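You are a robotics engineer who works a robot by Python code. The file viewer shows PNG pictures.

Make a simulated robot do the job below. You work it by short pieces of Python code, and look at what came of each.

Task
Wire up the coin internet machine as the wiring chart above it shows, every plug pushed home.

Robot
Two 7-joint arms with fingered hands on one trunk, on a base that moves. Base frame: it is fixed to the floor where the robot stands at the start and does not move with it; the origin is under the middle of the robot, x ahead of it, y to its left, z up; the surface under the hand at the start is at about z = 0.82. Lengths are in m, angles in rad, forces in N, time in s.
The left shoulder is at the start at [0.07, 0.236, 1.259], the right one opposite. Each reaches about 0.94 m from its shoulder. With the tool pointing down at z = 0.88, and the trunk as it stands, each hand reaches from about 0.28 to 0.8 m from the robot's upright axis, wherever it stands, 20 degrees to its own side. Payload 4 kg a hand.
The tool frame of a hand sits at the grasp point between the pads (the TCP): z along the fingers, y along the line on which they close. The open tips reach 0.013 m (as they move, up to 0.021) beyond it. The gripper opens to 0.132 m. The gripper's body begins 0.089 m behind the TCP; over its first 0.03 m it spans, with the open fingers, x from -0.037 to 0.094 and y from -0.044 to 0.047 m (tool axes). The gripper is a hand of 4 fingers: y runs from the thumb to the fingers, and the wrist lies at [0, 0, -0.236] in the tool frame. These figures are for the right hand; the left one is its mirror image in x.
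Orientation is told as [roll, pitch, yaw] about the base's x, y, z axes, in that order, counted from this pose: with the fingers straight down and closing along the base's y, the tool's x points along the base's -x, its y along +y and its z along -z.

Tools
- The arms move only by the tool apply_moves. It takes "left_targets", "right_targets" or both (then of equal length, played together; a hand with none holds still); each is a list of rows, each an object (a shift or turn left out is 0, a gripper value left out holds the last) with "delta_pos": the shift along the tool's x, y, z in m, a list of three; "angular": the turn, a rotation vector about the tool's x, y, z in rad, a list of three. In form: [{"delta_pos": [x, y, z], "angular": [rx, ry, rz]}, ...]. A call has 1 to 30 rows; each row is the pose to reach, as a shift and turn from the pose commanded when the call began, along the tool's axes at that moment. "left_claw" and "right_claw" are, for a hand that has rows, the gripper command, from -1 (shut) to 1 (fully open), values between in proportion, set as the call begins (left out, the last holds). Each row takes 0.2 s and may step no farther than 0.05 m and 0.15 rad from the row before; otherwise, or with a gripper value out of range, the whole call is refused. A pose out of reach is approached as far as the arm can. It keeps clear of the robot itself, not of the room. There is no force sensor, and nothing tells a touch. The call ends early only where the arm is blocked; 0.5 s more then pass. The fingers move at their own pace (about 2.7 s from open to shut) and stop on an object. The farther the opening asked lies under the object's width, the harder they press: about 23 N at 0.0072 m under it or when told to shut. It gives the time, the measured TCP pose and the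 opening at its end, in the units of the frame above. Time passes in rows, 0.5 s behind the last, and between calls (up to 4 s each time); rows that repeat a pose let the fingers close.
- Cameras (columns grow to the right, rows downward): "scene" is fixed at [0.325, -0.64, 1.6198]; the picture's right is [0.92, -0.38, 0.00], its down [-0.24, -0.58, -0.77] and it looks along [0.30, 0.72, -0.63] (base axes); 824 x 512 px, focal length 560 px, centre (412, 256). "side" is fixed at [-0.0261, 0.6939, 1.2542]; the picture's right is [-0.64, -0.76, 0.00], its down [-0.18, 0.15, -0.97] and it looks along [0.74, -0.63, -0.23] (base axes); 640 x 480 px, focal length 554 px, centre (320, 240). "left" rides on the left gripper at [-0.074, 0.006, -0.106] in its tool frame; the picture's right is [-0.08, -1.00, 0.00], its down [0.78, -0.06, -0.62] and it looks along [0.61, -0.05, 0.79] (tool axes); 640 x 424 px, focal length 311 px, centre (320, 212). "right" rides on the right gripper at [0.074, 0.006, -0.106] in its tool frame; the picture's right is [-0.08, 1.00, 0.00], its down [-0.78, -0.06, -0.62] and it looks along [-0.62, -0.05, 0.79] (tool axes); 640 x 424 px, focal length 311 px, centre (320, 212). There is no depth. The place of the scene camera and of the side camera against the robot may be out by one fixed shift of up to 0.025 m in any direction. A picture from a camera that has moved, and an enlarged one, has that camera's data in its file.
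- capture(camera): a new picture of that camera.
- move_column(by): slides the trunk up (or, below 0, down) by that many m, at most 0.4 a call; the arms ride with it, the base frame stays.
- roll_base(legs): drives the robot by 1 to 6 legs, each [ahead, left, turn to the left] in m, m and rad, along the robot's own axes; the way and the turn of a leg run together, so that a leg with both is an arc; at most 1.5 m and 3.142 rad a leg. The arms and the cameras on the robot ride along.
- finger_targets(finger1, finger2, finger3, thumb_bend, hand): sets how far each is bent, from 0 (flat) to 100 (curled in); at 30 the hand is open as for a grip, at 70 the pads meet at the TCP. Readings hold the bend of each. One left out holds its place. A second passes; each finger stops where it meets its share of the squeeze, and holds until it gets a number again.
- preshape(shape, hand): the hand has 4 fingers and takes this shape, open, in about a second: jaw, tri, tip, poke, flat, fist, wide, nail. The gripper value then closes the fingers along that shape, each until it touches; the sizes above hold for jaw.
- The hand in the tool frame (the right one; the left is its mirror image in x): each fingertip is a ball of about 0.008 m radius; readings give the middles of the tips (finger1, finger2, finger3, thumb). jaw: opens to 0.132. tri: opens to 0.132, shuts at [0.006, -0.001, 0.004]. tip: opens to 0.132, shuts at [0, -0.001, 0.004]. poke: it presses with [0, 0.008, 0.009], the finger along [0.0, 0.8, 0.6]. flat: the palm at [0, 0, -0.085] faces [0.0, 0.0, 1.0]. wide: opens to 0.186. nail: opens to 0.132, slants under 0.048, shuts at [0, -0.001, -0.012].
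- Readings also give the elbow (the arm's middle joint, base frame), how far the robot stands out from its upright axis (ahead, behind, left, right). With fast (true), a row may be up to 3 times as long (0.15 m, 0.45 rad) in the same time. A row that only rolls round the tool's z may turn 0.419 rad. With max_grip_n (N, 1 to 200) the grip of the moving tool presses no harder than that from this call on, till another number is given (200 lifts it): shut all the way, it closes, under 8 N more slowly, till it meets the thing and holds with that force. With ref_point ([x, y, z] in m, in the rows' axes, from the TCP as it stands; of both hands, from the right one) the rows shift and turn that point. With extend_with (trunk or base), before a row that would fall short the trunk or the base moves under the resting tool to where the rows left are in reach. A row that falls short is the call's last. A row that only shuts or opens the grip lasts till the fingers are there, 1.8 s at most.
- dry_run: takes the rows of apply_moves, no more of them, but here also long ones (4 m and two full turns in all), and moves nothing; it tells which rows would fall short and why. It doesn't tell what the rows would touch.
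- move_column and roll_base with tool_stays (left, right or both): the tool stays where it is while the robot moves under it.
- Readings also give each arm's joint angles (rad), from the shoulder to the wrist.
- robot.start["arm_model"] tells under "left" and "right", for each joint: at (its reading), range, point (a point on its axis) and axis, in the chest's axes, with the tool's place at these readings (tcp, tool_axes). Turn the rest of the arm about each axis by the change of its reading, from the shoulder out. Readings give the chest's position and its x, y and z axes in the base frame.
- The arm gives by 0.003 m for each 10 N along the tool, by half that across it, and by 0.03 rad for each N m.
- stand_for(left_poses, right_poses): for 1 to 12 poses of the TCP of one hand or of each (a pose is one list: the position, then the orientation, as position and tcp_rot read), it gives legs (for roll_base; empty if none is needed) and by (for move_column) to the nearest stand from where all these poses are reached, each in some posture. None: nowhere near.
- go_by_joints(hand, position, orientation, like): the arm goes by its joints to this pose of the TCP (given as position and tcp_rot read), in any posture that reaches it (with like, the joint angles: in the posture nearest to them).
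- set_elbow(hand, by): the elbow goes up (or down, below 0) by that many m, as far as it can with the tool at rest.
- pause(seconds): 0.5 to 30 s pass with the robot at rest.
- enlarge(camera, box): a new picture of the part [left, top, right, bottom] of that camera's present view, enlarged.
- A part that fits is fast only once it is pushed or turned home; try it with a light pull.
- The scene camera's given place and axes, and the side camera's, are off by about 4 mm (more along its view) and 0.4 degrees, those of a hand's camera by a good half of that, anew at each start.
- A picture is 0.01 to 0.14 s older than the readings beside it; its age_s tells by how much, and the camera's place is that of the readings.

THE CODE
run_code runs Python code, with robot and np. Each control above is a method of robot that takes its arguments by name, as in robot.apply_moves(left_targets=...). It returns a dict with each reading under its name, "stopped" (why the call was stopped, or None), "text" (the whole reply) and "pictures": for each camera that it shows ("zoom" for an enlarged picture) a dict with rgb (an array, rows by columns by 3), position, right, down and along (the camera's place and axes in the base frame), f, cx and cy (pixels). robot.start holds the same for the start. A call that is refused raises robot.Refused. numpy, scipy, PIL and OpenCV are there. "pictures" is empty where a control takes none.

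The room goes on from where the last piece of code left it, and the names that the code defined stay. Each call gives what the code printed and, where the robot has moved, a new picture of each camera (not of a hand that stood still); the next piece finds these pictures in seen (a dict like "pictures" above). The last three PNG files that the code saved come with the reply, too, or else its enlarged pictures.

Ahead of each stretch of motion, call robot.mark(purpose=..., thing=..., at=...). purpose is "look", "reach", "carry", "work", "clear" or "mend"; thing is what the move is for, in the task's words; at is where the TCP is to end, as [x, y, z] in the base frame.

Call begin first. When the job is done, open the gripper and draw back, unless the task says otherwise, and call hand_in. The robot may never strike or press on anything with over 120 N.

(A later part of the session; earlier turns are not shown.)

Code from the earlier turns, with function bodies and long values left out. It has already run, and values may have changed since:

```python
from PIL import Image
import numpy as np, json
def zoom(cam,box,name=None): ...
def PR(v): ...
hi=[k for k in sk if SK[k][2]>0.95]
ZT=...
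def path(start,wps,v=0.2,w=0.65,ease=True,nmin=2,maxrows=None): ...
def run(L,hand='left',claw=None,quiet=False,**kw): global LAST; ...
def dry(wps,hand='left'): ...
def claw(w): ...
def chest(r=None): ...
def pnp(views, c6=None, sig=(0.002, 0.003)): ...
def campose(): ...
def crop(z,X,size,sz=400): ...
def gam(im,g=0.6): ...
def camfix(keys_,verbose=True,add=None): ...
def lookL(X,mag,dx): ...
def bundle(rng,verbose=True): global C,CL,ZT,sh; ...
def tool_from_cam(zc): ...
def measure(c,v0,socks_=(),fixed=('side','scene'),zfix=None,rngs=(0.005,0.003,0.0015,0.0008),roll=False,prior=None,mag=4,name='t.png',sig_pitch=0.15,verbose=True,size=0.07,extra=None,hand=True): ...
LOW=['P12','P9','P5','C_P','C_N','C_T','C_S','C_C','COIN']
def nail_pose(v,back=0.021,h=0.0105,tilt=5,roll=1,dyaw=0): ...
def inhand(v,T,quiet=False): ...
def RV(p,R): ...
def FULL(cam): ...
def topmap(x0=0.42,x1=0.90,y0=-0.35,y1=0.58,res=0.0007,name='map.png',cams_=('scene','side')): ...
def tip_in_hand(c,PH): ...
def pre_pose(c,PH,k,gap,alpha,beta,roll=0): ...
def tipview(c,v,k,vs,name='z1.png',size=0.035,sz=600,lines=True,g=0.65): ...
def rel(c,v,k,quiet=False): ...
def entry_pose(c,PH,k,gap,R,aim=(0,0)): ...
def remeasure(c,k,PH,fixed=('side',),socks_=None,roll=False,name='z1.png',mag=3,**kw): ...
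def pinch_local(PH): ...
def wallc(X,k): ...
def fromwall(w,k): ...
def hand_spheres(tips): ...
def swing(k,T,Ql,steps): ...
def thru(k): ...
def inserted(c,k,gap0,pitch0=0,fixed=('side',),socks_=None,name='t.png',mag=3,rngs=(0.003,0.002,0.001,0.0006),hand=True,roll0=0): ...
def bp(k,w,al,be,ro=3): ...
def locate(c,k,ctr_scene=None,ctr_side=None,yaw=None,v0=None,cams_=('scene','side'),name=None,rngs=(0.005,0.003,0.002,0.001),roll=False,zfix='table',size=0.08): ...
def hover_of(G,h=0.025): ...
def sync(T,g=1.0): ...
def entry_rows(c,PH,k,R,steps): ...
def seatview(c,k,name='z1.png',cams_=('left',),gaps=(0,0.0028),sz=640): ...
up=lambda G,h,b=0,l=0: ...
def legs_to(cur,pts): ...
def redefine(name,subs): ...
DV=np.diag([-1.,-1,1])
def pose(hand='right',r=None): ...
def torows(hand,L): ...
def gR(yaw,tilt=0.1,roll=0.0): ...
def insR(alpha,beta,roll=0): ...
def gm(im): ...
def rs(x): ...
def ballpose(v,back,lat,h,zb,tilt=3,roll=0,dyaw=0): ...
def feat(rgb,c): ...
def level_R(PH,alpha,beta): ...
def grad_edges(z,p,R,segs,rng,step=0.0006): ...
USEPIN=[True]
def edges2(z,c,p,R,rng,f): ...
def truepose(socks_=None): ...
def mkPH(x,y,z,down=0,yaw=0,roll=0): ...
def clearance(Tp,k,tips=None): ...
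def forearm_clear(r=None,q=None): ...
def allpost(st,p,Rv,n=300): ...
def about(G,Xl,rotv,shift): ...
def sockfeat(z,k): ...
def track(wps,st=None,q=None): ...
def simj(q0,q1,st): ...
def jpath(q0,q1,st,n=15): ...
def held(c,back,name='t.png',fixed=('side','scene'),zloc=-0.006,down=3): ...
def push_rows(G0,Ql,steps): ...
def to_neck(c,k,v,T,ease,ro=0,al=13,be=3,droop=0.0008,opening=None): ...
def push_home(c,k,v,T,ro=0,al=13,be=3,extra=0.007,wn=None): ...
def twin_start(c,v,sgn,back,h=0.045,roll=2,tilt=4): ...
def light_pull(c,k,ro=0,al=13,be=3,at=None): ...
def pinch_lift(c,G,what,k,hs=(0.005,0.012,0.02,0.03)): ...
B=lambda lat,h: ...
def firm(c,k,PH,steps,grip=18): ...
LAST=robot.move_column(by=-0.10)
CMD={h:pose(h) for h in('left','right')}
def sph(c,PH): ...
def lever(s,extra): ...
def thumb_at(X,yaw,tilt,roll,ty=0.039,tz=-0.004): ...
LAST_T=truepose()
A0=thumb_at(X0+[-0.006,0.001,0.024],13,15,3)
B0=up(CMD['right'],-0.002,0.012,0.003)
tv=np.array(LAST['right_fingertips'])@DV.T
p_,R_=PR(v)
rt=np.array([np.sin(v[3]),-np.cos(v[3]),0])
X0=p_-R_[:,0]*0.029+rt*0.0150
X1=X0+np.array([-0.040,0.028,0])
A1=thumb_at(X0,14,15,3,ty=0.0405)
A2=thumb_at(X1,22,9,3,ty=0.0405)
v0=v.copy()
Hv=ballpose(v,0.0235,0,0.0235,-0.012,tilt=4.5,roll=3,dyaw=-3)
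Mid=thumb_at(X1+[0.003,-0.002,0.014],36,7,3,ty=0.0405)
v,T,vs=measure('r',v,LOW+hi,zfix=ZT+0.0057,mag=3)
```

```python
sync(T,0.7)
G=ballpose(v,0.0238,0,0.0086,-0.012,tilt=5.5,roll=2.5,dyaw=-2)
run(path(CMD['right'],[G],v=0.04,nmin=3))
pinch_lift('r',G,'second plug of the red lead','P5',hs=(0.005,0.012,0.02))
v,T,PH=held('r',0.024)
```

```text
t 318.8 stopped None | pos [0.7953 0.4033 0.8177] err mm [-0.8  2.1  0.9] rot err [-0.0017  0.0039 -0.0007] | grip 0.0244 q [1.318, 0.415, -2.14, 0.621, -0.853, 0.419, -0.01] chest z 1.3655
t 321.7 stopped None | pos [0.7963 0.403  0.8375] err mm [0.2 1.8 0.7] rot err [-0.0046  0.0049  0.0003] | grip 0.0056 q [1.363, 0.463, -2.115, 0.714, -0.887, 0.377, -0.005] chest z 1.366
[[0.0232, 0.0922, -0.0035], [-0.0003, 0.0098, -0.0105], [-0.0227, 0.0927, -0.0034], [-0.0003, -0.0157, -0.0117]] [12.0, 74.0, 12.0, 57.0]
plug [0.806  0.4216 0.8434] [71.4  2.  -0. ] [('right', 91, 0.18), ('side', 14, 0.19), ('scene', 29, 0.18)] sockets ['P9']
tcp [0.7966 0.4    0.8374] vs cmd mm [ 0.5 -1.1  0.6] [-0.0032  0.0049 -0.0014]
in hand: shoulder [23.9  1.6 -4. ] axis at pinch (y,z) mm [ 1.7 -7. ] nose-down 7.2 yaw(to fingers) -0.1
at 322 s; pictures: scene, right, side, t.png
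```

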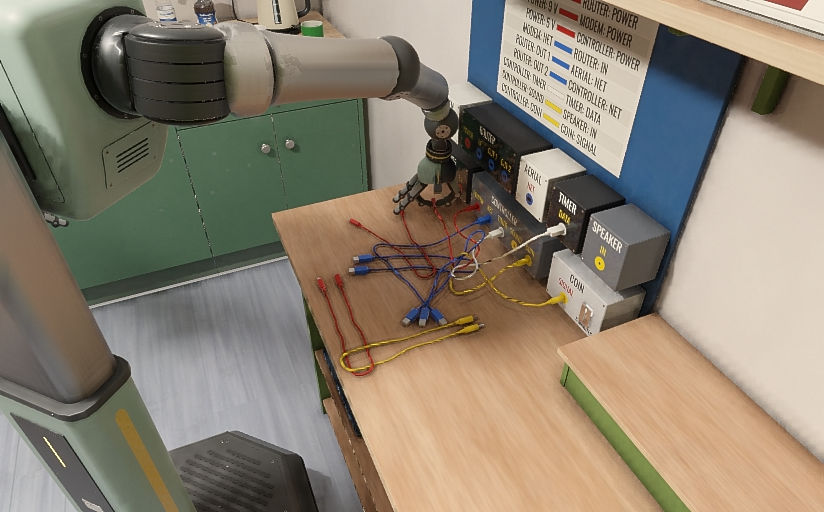

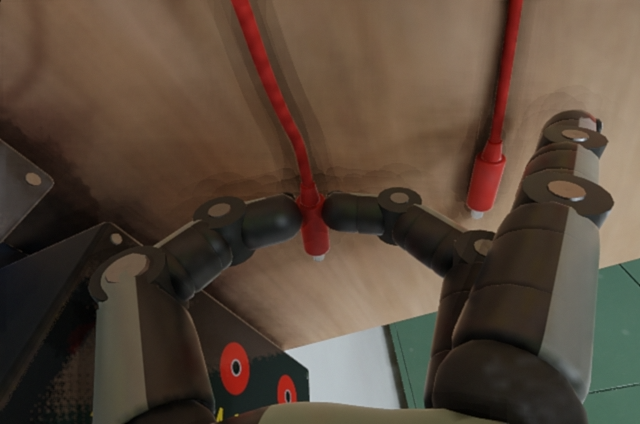

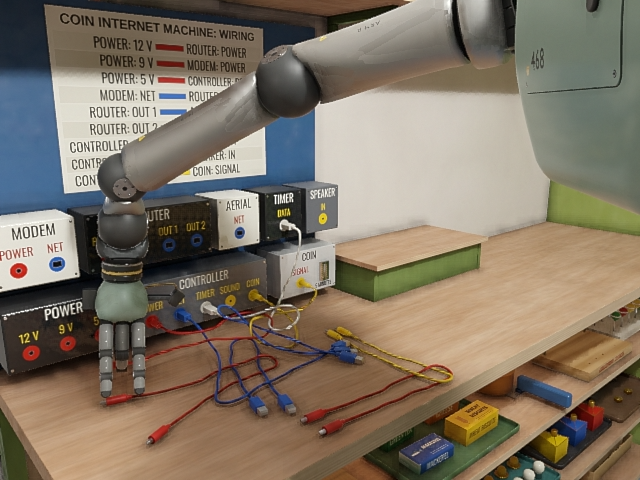

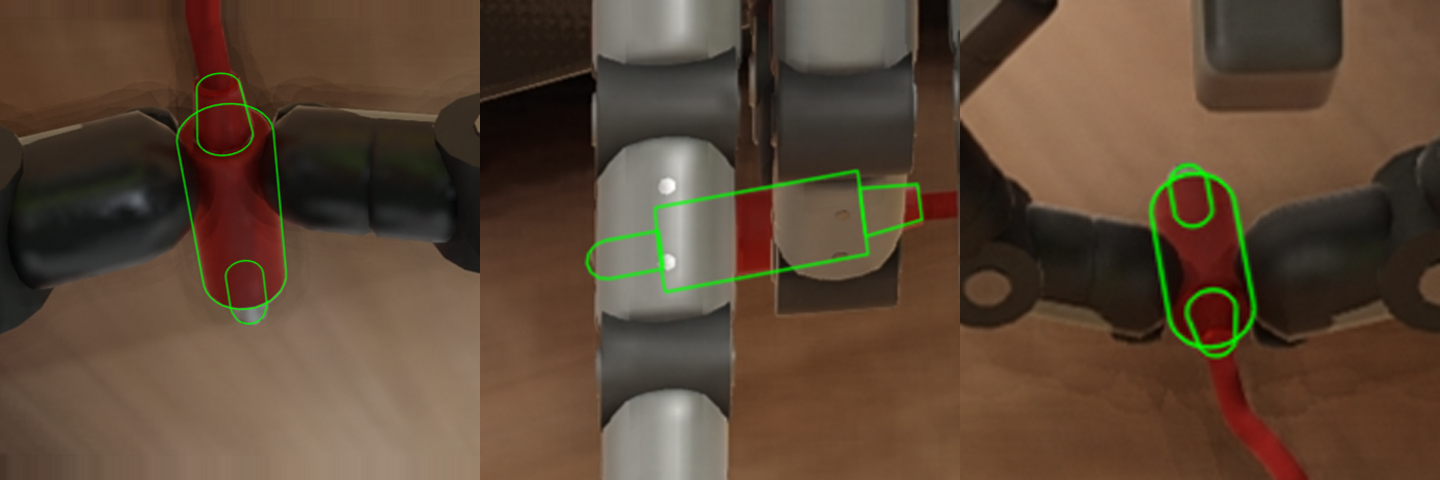

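```python
sync(T,0.7)
PRE=entry_pose('r',PH,'P5',0.008,insR(8.5,3,0))
W=[(np.array([0.802,0.402,0.857]),gR(np.radians(38),0.11,0.02)),up(PRE,0.0,0.010),PRE]
print(dry(W,'right')[:60])
robot.mark(purpose='carry',thing='second plug of the red lead, to POWER 5 V socket',at=PRE[0].tolist())
run(path(CMD['right'],W,v=0.05,w=0.5))
v,T,PH=remeasure('r','P5',PH,fixed=('side','scene'),rngs=(0.003,0.002,0.001,0.0006))
```

```text
every row is in reach
right fingertips at the last pose, as 
t 325.0 stopped None | pos [0.8274 0.4055 0.8633] err mm [-1.6  3.9 -1.1] rot err [-0.0028 -0.0029  0.0027] | grip 0.0057 q [1.311, 0.433, -1.777, 0.606, -1.105, -0.009, 0.948] chest z 1.366
plug [0.8503 0.4052 0.8727] [ 8.3 -3.4  0. ] [('right', 88, 0.11), ('side', 30, 0.11), ('scene', 19, 0.35)] sockets ['P9', 'P5', 'C_N']
tcp [0.828  0.4038 0.8646] vs cmd mm [-1.   2.2  0.2] [-0.0019 -0.0054  0.0021]
in hand: shoulder [23.4  0.3 -4.6] axis at pinch (y,z) mm [ 1.9 -6.8] nose-down 5.3 yaw(to fingers) -3.9
tip gap 9.7  tip off (left,up) 3.85 1.05 | axis hits wall at (left,up) 5.04 1.64 | shoulder gap 19.6 | nose-up 3.4 left 7.0 roll 0.0
at 325 s; pictures: scene, right, side, z1.png
```

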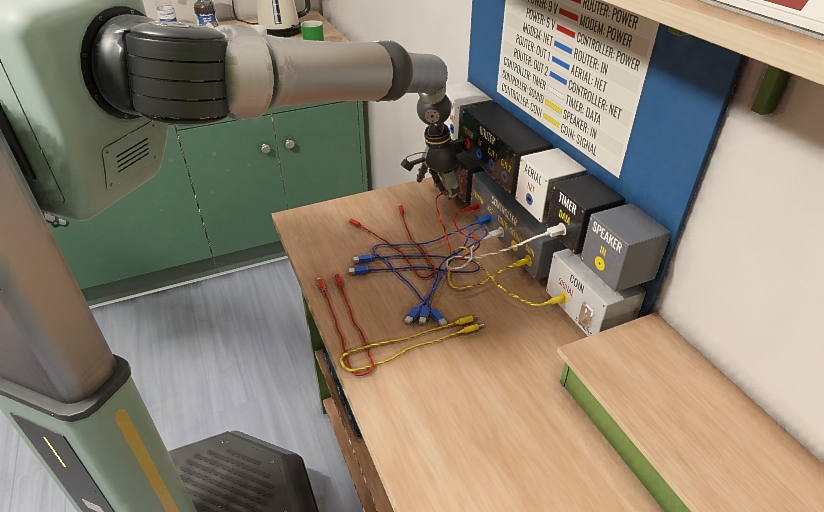

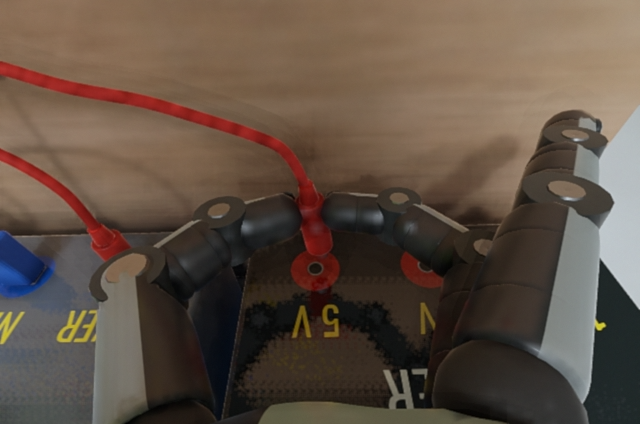

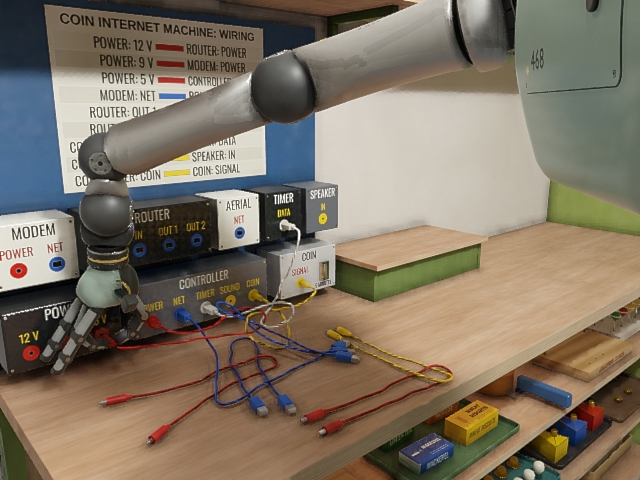

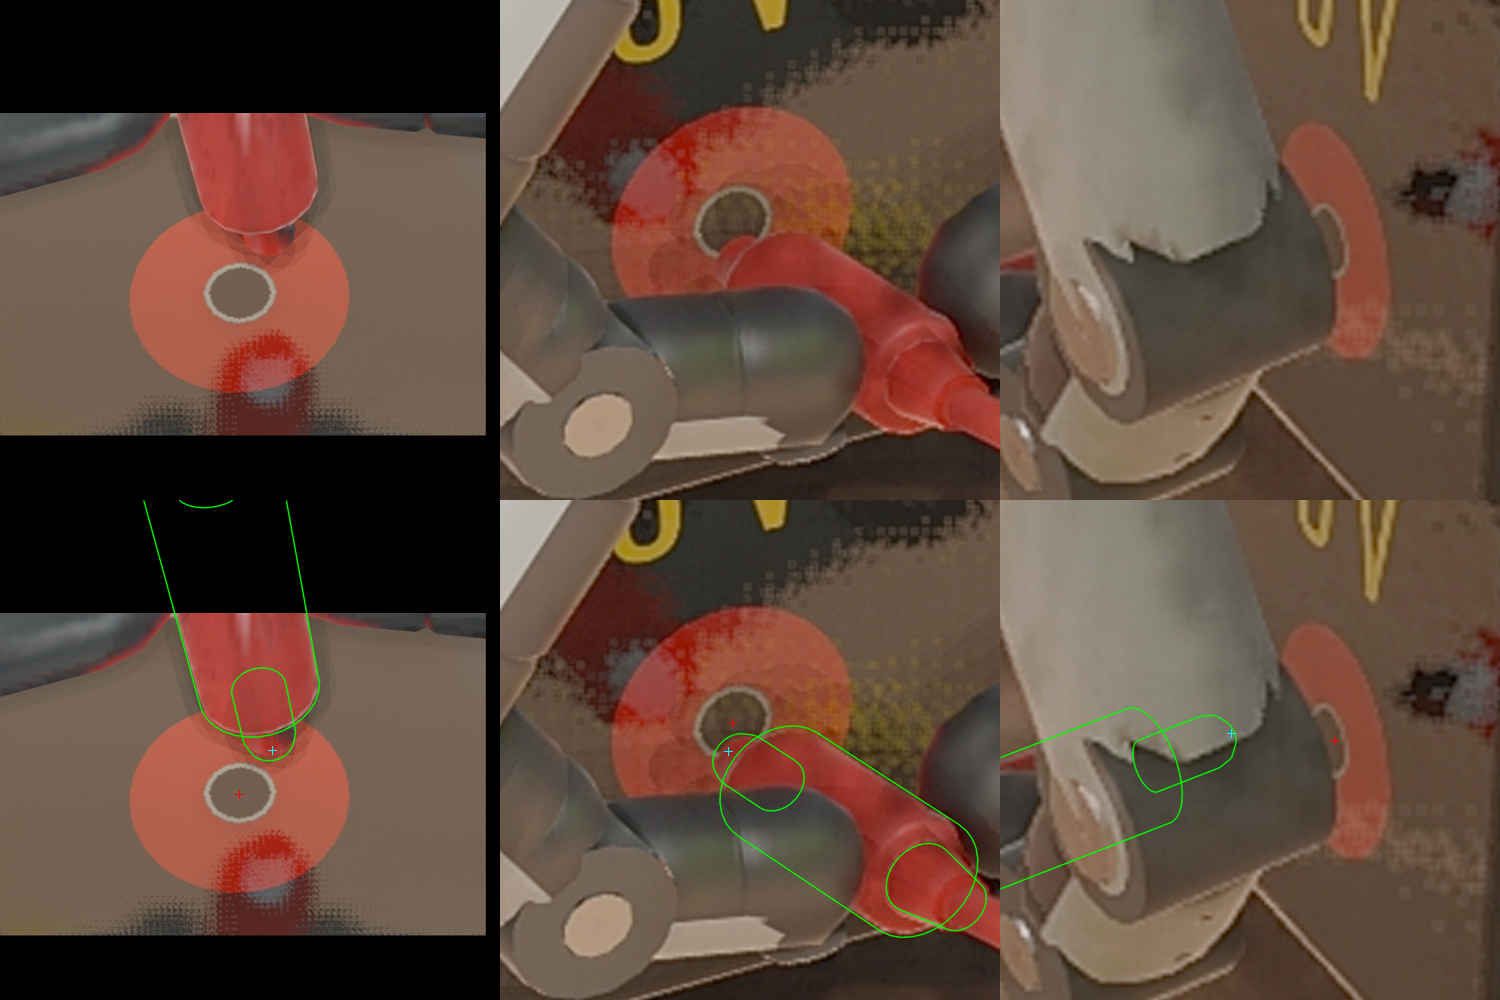

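```python
sync(T,0.8)
R=insR(8.5,3,0)
def tipto(c,PH,k,R,w): return (fromwall(w,k)-R@tip_in_hand(c,PH),R)
L=[tipto('r',PH,'P5',R,w) for w in([-0.0075,0.0012,0.0003],[-0.005,0,0],[-0.0028,0,0])]
robot.mark(purpose='work',thing='enter the red plug into POWER 5 V socket',at=L[-1][0].tolist())
run(L)
v,T,PH=remeasure('r','P5',PH,fixed=('side',))
```

```text
t 326.1 stopped None | pos [0.835  0.4023 0.8624] err mm [ 0.   2.1 -1.3] rot err [0.0006 0.0044 0.0053] | grip 0.0057 q [1.339, 0.419, -1.864, 0.578, -1.086, 0.079, 0.963] chest z 1.361
plug [0.8584 0.4023 0.8725] [ 8.8 -5.3 -0. ] [('right', 72, 0.15), ('side', 22, 0.08)] sockets ['P5', 'C_N']
tcp [0.8351 0.4007 0.8641] vs cmd mm [0.1 0.5 0.4] [0.0012 0.0025 0.0047]
in hand: shoulder [24.4  0.2 -4.9] axis at pinch (y,z) mm [ 2.  -6.2] nose-down 3.1 yaw(to fingers) -4.2
tip gap 1.8  tip off (left,up) 0.81 1.13 | axis hits wall at (left,up) 1.04 1.29 | shoulder gap 11.6 | nose-up 5.3 left 7.5 roll -0.0
at 326 s; pictures: scene, right, side, z1.png
```

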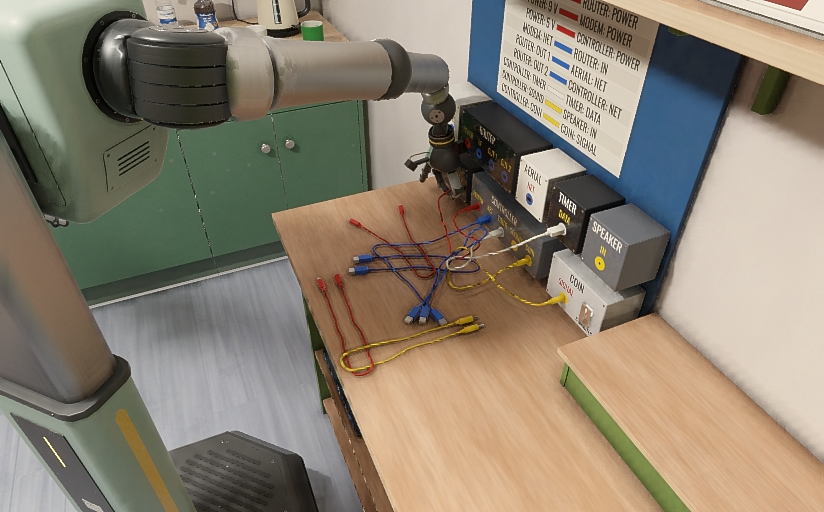

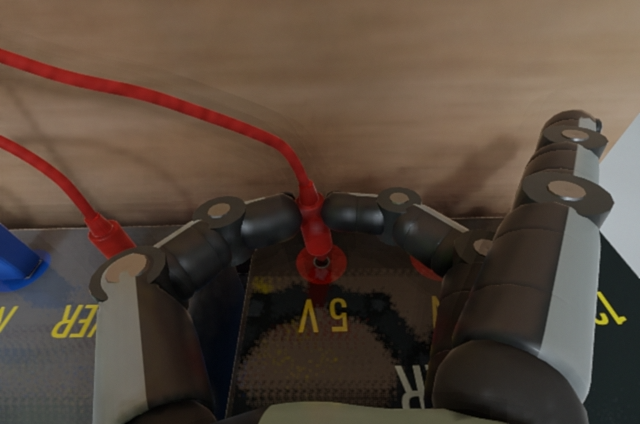

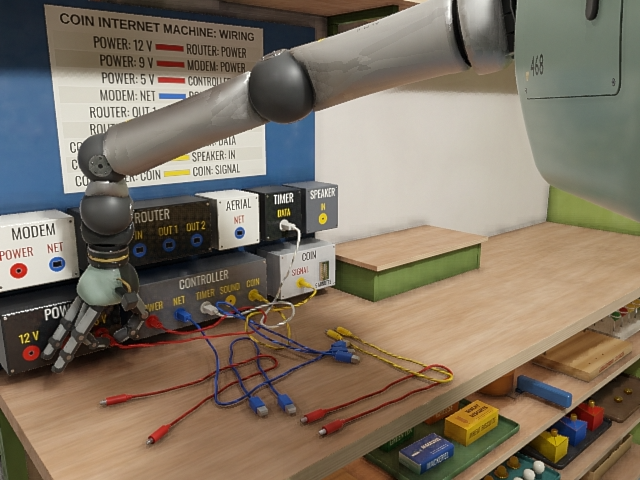

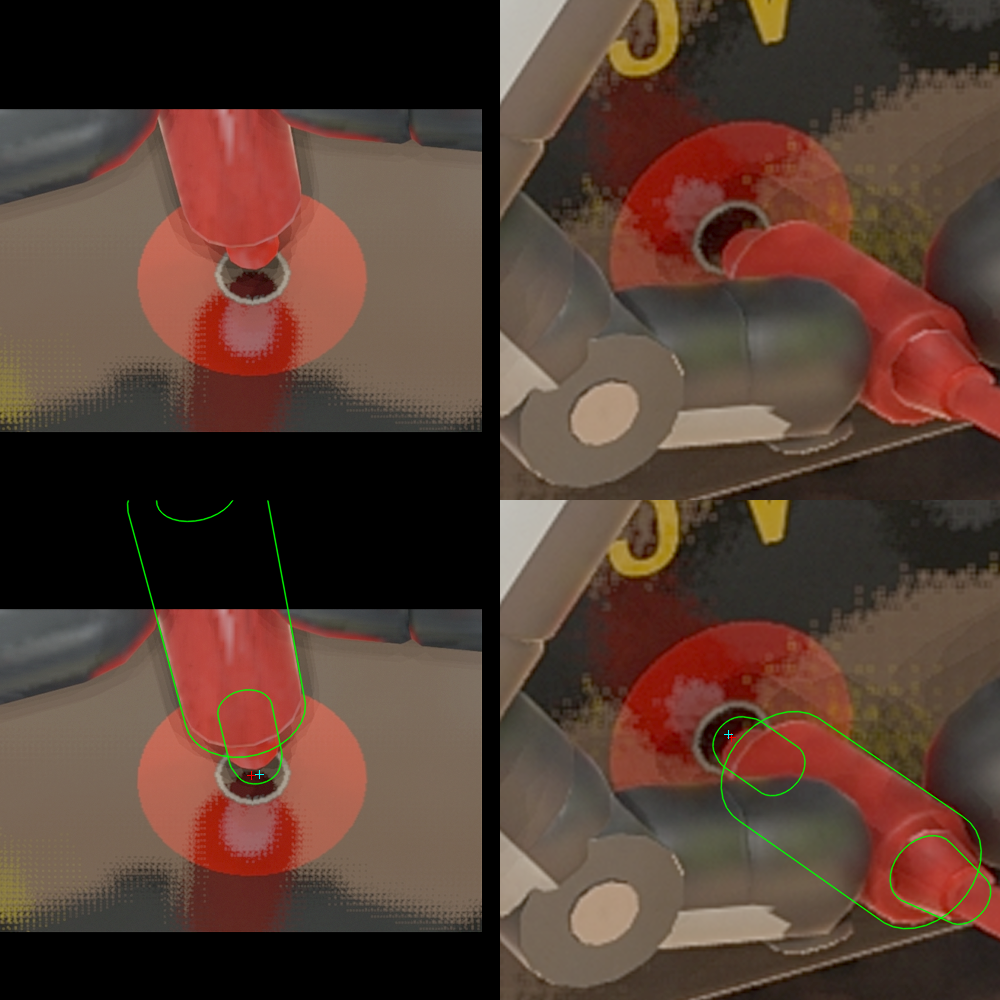

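```python
PH=mkPH(23.4,0.3,-4.5,down=5.2,yaw=4.0)
print(inhand(RV(T[0]+T[1]@PH[0],T[1]@PH[1]),T)[0])
```

```text
in hand: shoulder [23.4  0.3 -4.5] axis at pinch (y,z) mm [-1.3 -6.6] nose-down 5.2 yaw(to fingers) 4.0
[ 0.0234  0.0003 -0.0045]
at 326 s; pictures: none, as the robot has not moved
```

```python
PH=mkPH(23.4,0.3,-4.5,down=5.2,yaw=-4.0);rel('r',RV(T[0]+T[1]@PH[0],T[1]@PH[1]),'P5')
Ql=pinch_local(PH)
L=push_rows(CMD['right'],Ql,[(0.002,-0.0003,0,0,0),(0.0038,-0.0003,0,0,0),(0.0053,0.0007,0.0004,0,0),(0.0064,0.002,0.0009,0,0)])
print([float(np.round(clearance(l,'P5')[0]*1e3,1)) for l in L])
run(L)
USEPIN[0]=False
v,T,vs=inserted('r','P5',0.0075,pitch0=2.5,fixed=('side',),rngs=(0.002,0.0012,0.0008,0.0005),name=None);PH=inhand(v,T);tipview('r',v,'P5',vs,'z1.png',size=0.06,sz=500)
USEPIN[0]=True
```

```text
tip gap 2.6  tip off (left,up) 0.62 0.24 | axis hits wall at (left,up) 0.95 0.39 | shoulder gap 12.5 | nose-up 3.1 left 7.3 roll -0.5
[6.3, 4.5, 3.0, 1.9]
t 327.3 stopped None | pos [0.8418 0.4042 0.8631] err mm [ 0.5  1.9 -1.5] rot err [0.0007 0.0044 0.0033] | grip 0.0053 q [1.33, 0.361, -1.895, 0.459, -1.084, 0.14, 0.923] chest z 1.3602
plug [0.8633 0.4023 0.8717] [ 4.9 -6.1 -0. ] [('right', 56, 0.17), ('side', 30, 0.26)] sockets []
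tcp [0.841  0.4029 0.8638] vs cmd mm [-0.3  0.6 -0.8] [-0.0002  0.0038  0.0045]
tip gap -3.2  tip off (left,up) 0.02 0.51 | axis hits wall at (left,up) -0.18 0.17 | shoulder gap 6.7 | nose-up 6.1 left 3.6 roll -0.0
in hand: shoulder [23.1  2.3 -4.7] axis at pinch (y,z) mm [ 2.5 -5.6] nose-down 2.2 yaw(to fingers) -0.4
at 328 s; pictures: scene, right, side, z1.png
```

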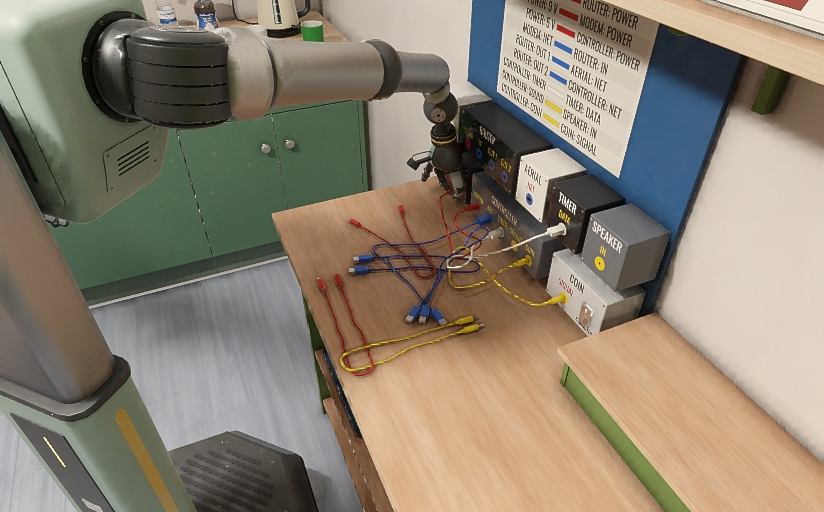

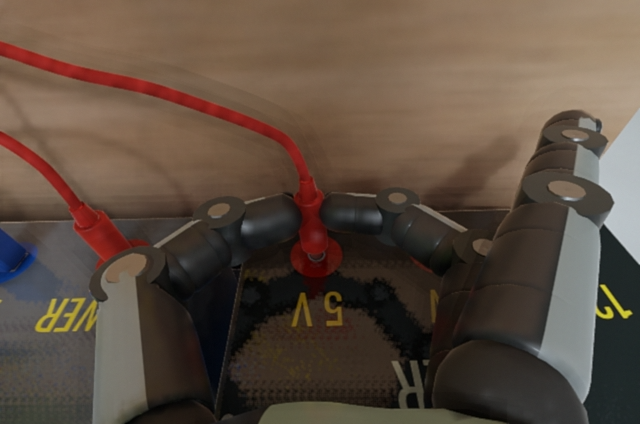

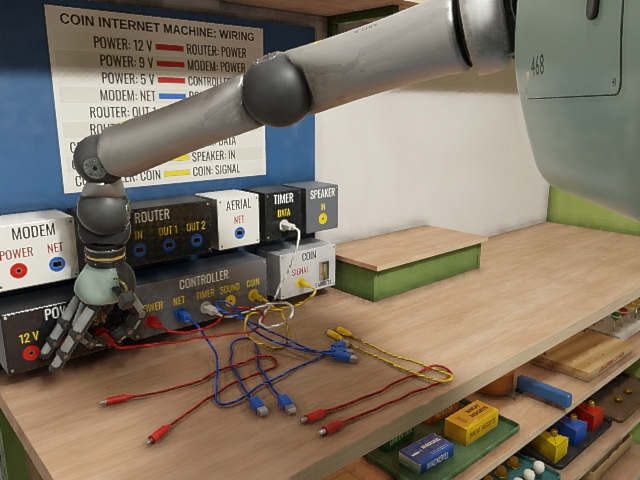

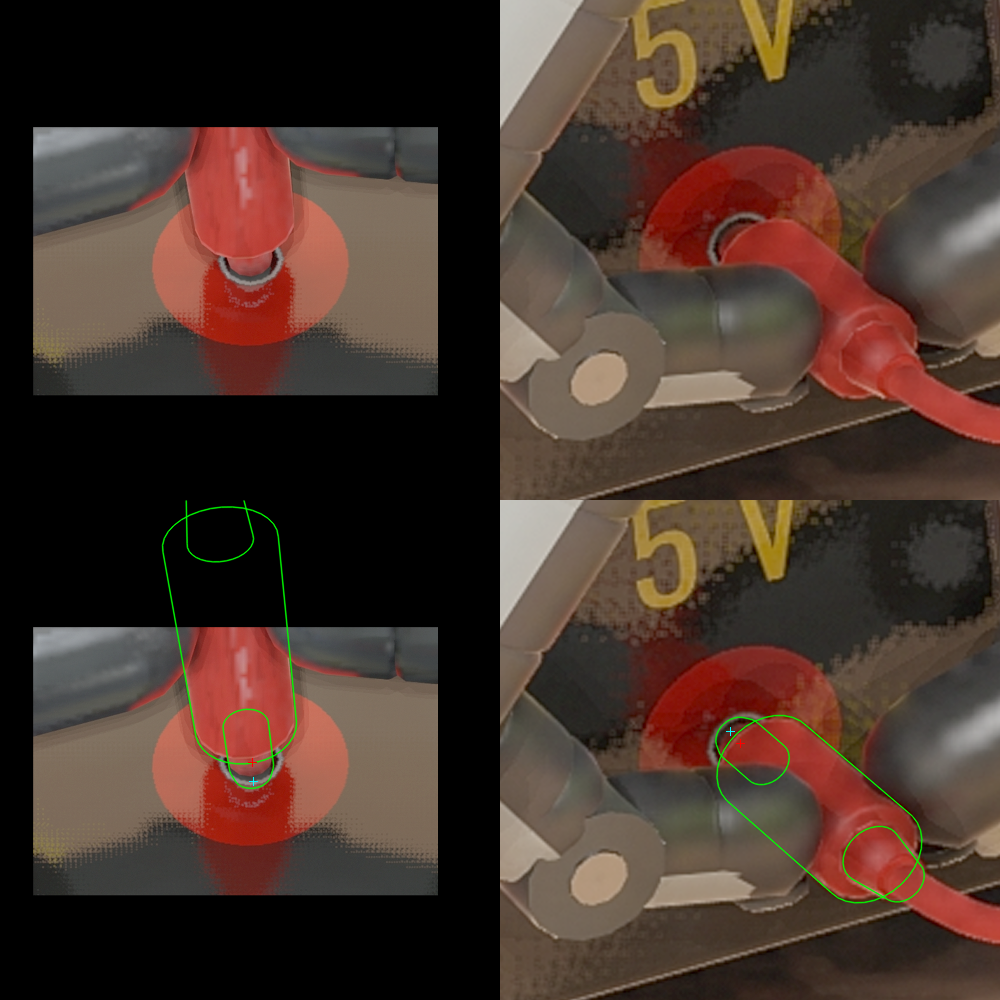

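```python
firm('r','P5',PH,[(0.0003,0.0002,0.0004,0,0,0),(0.002,0.0005,0.0010,0.6,0,0.3),(0.004,0.0008,0.0015,1.2,0,0.6),(0.006,0.001,0.0018,1.8,0,0.9),(0.0074,0.001,0.0019,2.2,0,1.1)],grip=17)
USEPIN[0]=False
v,T,vs=inserted('r','P5',0.0045,pitch0=2.5,fixed=('side','scene'));PH=inhand(v,T)
USEPIN[0]=True;print(LAST['right_fingertips'])
```

```text
clear [1.6, 0.7, -0.4, -1.6, -2.4]
t 329.0 stopped None | pos [0.8439 0.4032 0.8648] err mm [-5.  -0.3 -1.7] rot err [ 0.0003  0.0078 -0.0012] | grip 0.0036 q [1.333, 0.4, -1.876, 0.541, -1.061, 0.072, 0.941] chest z 1.3614
plug [0.865  0.4027 0.8723] [ 4.6 -3.1 -0. ] [('right', 50, 0.21), ('side', 21, 0.27), ('scene', 15, 0.17)] sockets ['C_P']
tcp [0.8443 0.4033 0.8646] vs cmd mm [-4.6 -0.2 -1.9] [-0.0017  0.007  -0.0001]
tip gap -5.0  tip off (left,up) 0.29 0.52 | axis hits wall at (left,up) 0.00 0.25 | shoulder gap 5.0 | nose-up 3.1 left 3.3 roll -0.0
in hand: shoulder [21.6  2.6 -3.8] axis at pinch (y,z) mm [ 2.3 -6.6] nose-down 7.2 yaw(to fingers) 0.8
[[0.0223, 0.082, 0.002], [-0.0001, 0.0079, -0.011], [-0.0233, 0.084, 0.002], [0.0001, -0.0137, -0.0128]]
at 329 s; pictures: scene, right, side, t.png
```

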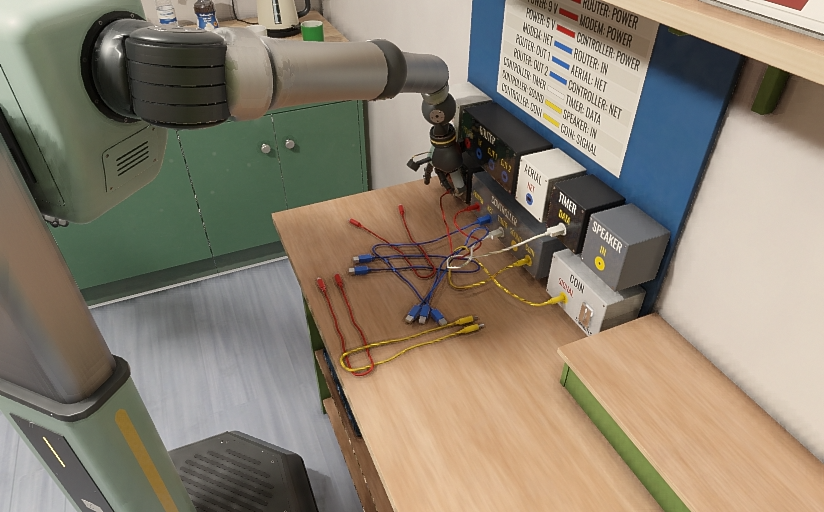

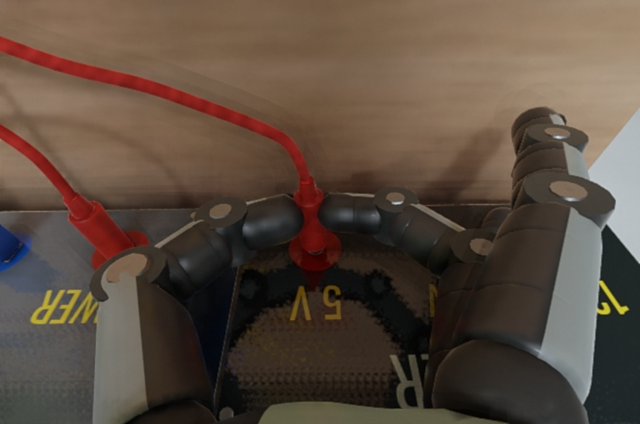

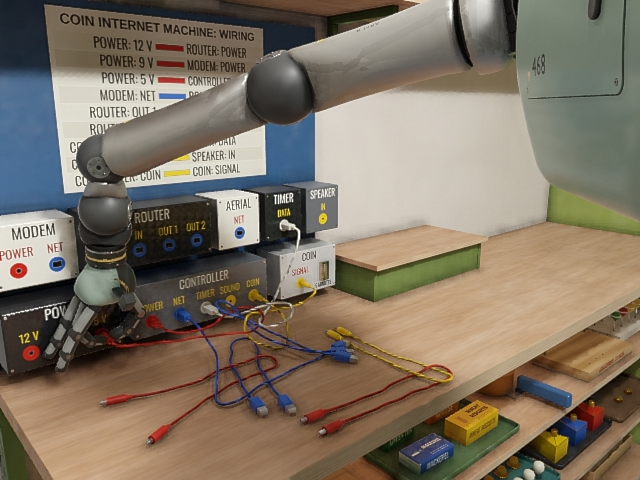

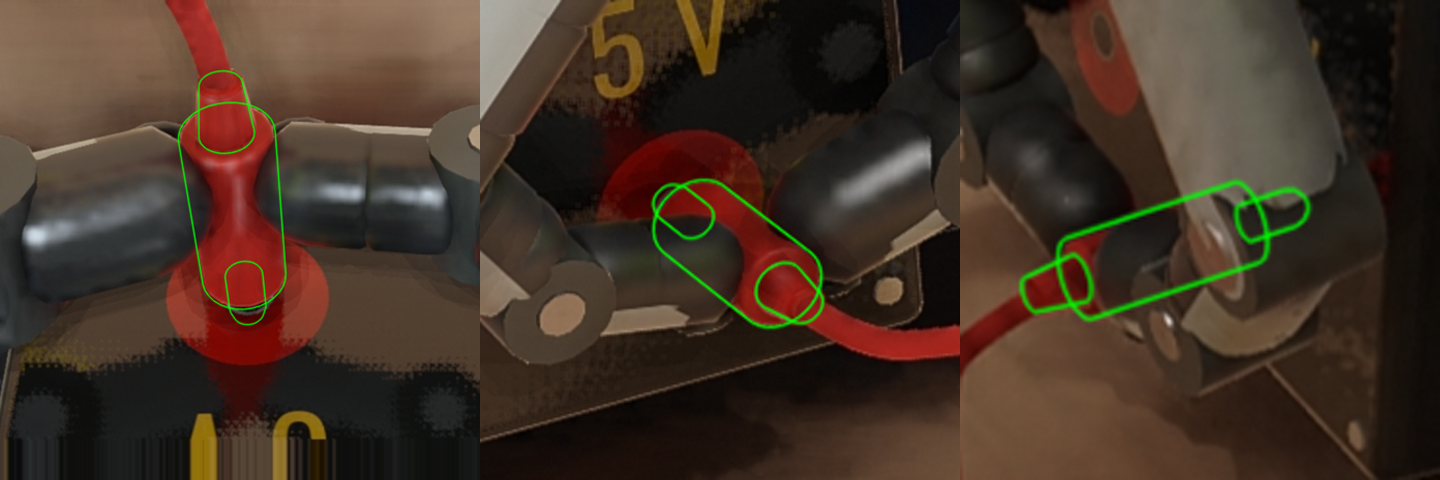

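```python
run(push_rows(CMD['right'],pinch_local(PH),[(0.0007,0.0005,0.0002,0,0),(0.0014,0.0009,0.0003,0,0)]))
USEPIN[0]=False
v,T,vs=inserted('r','P5',0.004,pitch0=2.5,fixed=('side','scene'),name=None)
USEPIN[0]=True
v,T=to_neck('r','P5',v,T,0.0042,opening=0.019)
```

```text
t 329.5 stopped None | pos [0.8442 0.4037 0.8652] err mm [-6.  -0.7 -1.6] rot err [ 0.0003  0.0078 -0.0012] | grip 0.0037 q [1.333, 0.394, -1.878, 0.529, -1.063, 0.077, 0.937] chest z 1.3614
plug [0.8655 0.4026 0.8725] [ 3.5 -3.6 -0. ] [('right', 54, 0.19), ('side', 22, 0.23), ('scene', 16, 0.25)] sockets ['C_P']
tcp [0.8446 0.4038 0.8648] vs cmd mm [-5.6 -0.7 -2. ] [-0.0019  0.0073  0.0002]
tip gap -5.4  tip off (left,up) 0.08 0.85 | axis hits wall at (left,up) -0.14 0.50 | shoulder gap 4.5 | nose-up 3.6 left 2.2 roll -0.0
t 333.0 stopped None | pos [0.8328 0.4045 0.858 ] err mm [-0.1  2.2 -0.1] rot err [ 0.003  -0.0009 -0.0001] | grip 0.021 q [1.328, 0.496, -1.831, 0.768, -1.035, -0.082, 1.049] chest z 1.3604
plug [0.866  0.4024 0.8722] [ 4.6 -3.5 -0. ] [('right', 66, 0.07), ('side', 33, 0.15), ('scene', 9, 0.52)] sockets ['P9', 'P5', 'C_N']
tcp [0.8333 0.4023 0.8578] vs cmd mm [ 0.4 -0.  -0.3] [ 0.0028 -0.0003 -0.0004]
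tip gap -5.9  tip off (left,up) 0.03 0.54 | axis hits wall at (left,up) -0.31 0.18 | shoulder gap 4.0 | nose-up 3.5 left 3.3 roll -0.0
in hand: shoulder [35.1  2.2 -6.7] axis at pinch (y,z) mm [  2.4 -12.6] nose-down 9.5 yaw(to fingers) -0.3
ball line [-39.3  -1.7  -3.1] neck [-38.6  -2.5  -2.2]
at 333 s; pictures: scene, right, side, t.png
```

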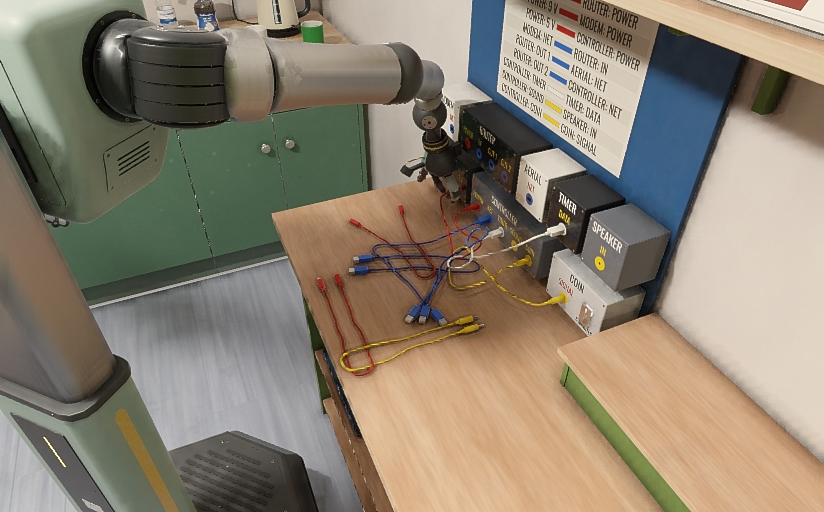

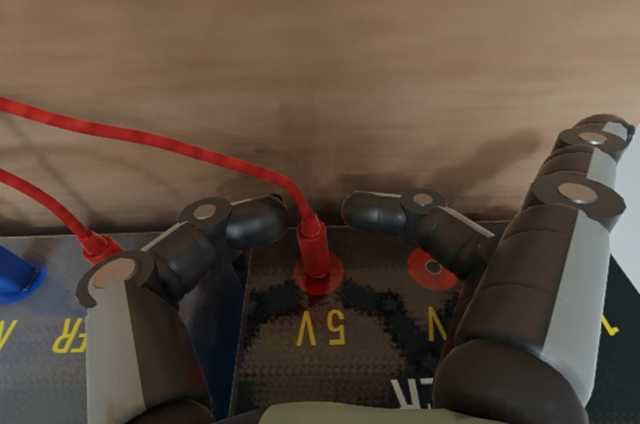

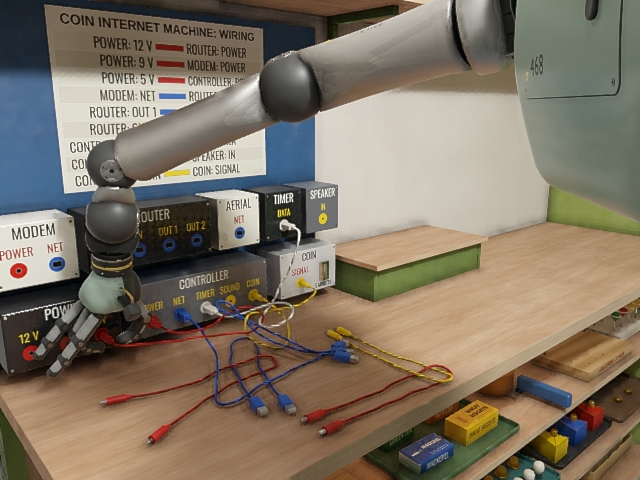

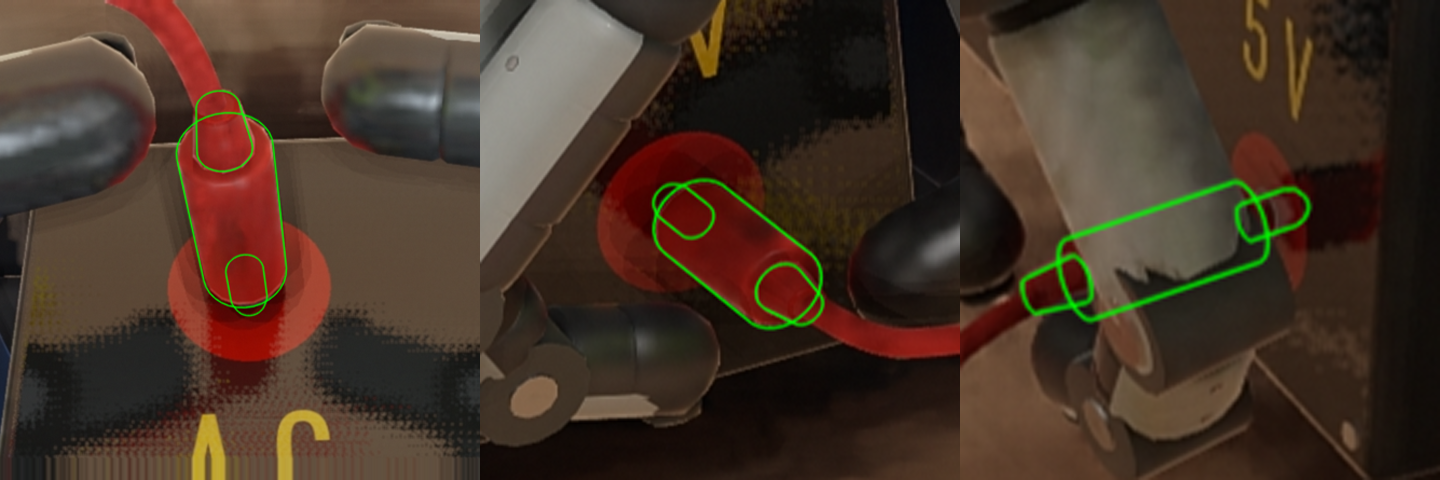

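```python
T=push_home('r','P5',v,T,extra=0.008)
```

```text
t 335.5 stopped None | pos [0.838  0.4051 0.8584] err mm [-7.8  0.8 -2. ] rot err [-0.0012  0.0028  0.006 ] | grip 0.0009 q [1.323, 0.457, -1.841, 0.679, -1.033, -0.04, 1.009] chest z 1.3608
right P5 (array([-0.,  0., -0.]), 49, 0.05)
ball line [-34.   -0.2  -2.6] [[0.0228, 0.0808, 0.003], [0.0008, 0.006, -0.0117], [-0.0229, 0.0779, 0.0023], [0.0003, -0.0108, -0.0133]]
at 335 s; pictures: scene, right, side, a.png
```

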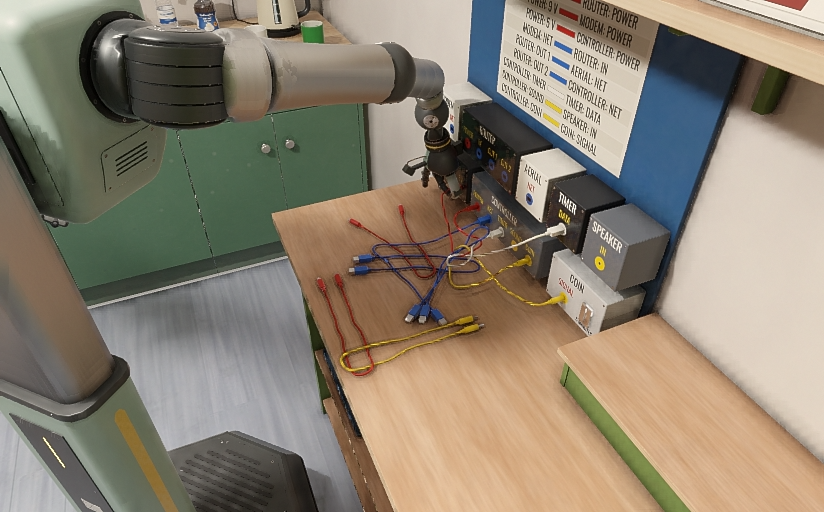

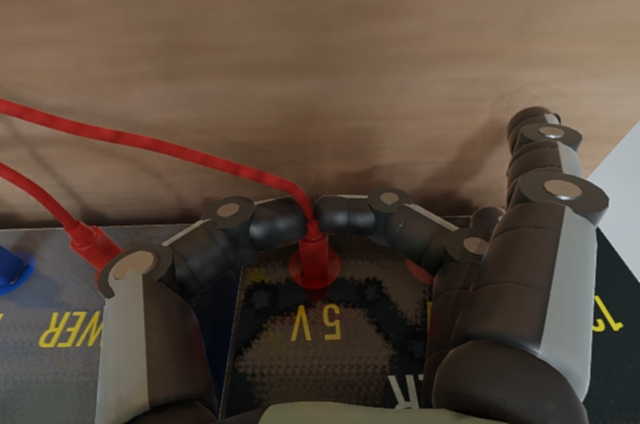

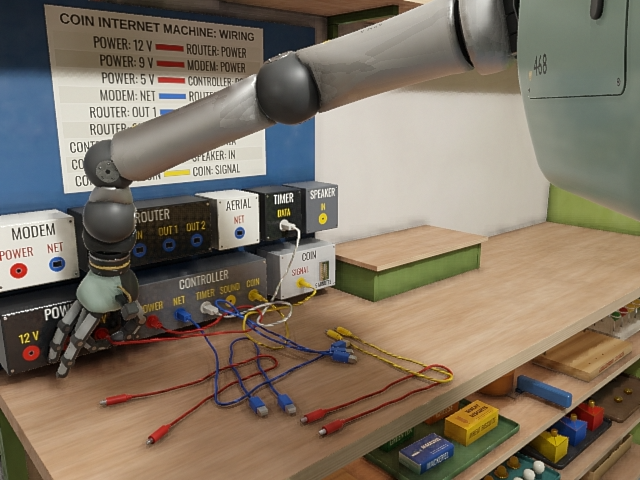

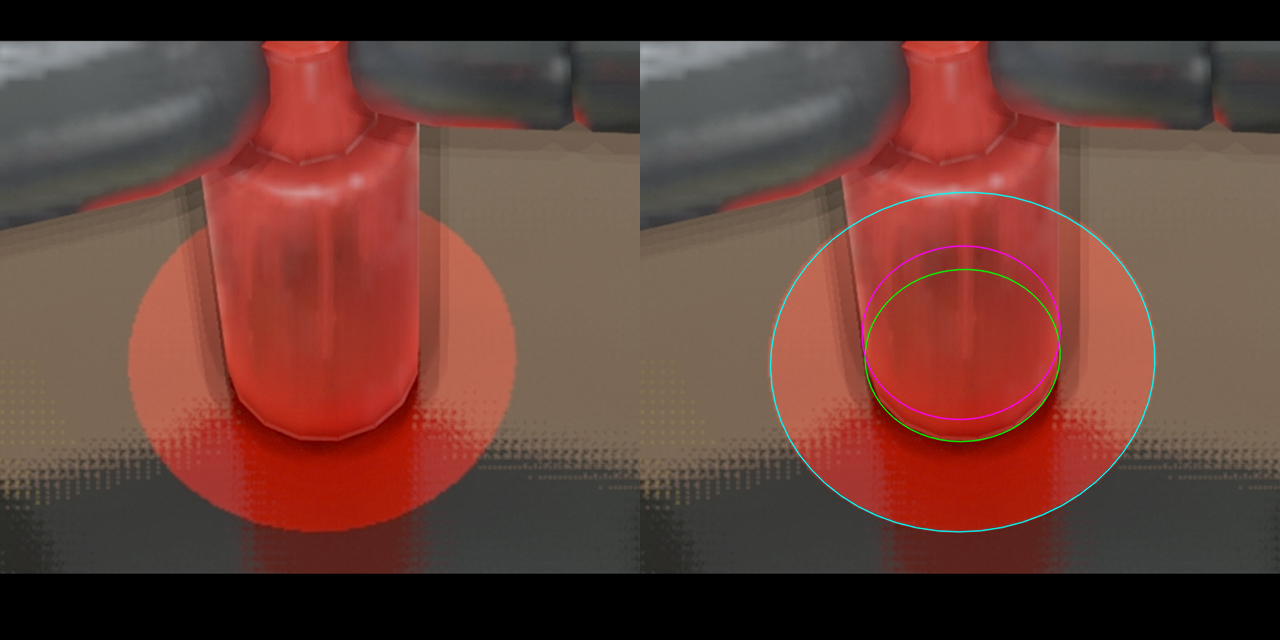

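```python
G0=light_pull('r','P5',at=-0.0352);print(np.round((pose('right')[0]-CMD['right'][0])*1e3,1))
seatview('r','P5','a.png',cams_=('right',),sz=300)
topmap(0.52,0.88,-0.05,0.35,0.00035)
a=zoom('scene',[425,215,525,295]);b_=zoom('side',[205,285,315,365])
A=gam(a['rgb'],0.75);B_=gam(b_['rgb'],0.75);Image.fromarray(np.hstack([A[:480],B_[:480]])).save('b.png')
```

```text
[0.1 0.4 0. ]
right P5 (array([-0.,  0., -0.]), 50, 0.07)
at 336 s; pictures: scene, side, a.png, b.png
```

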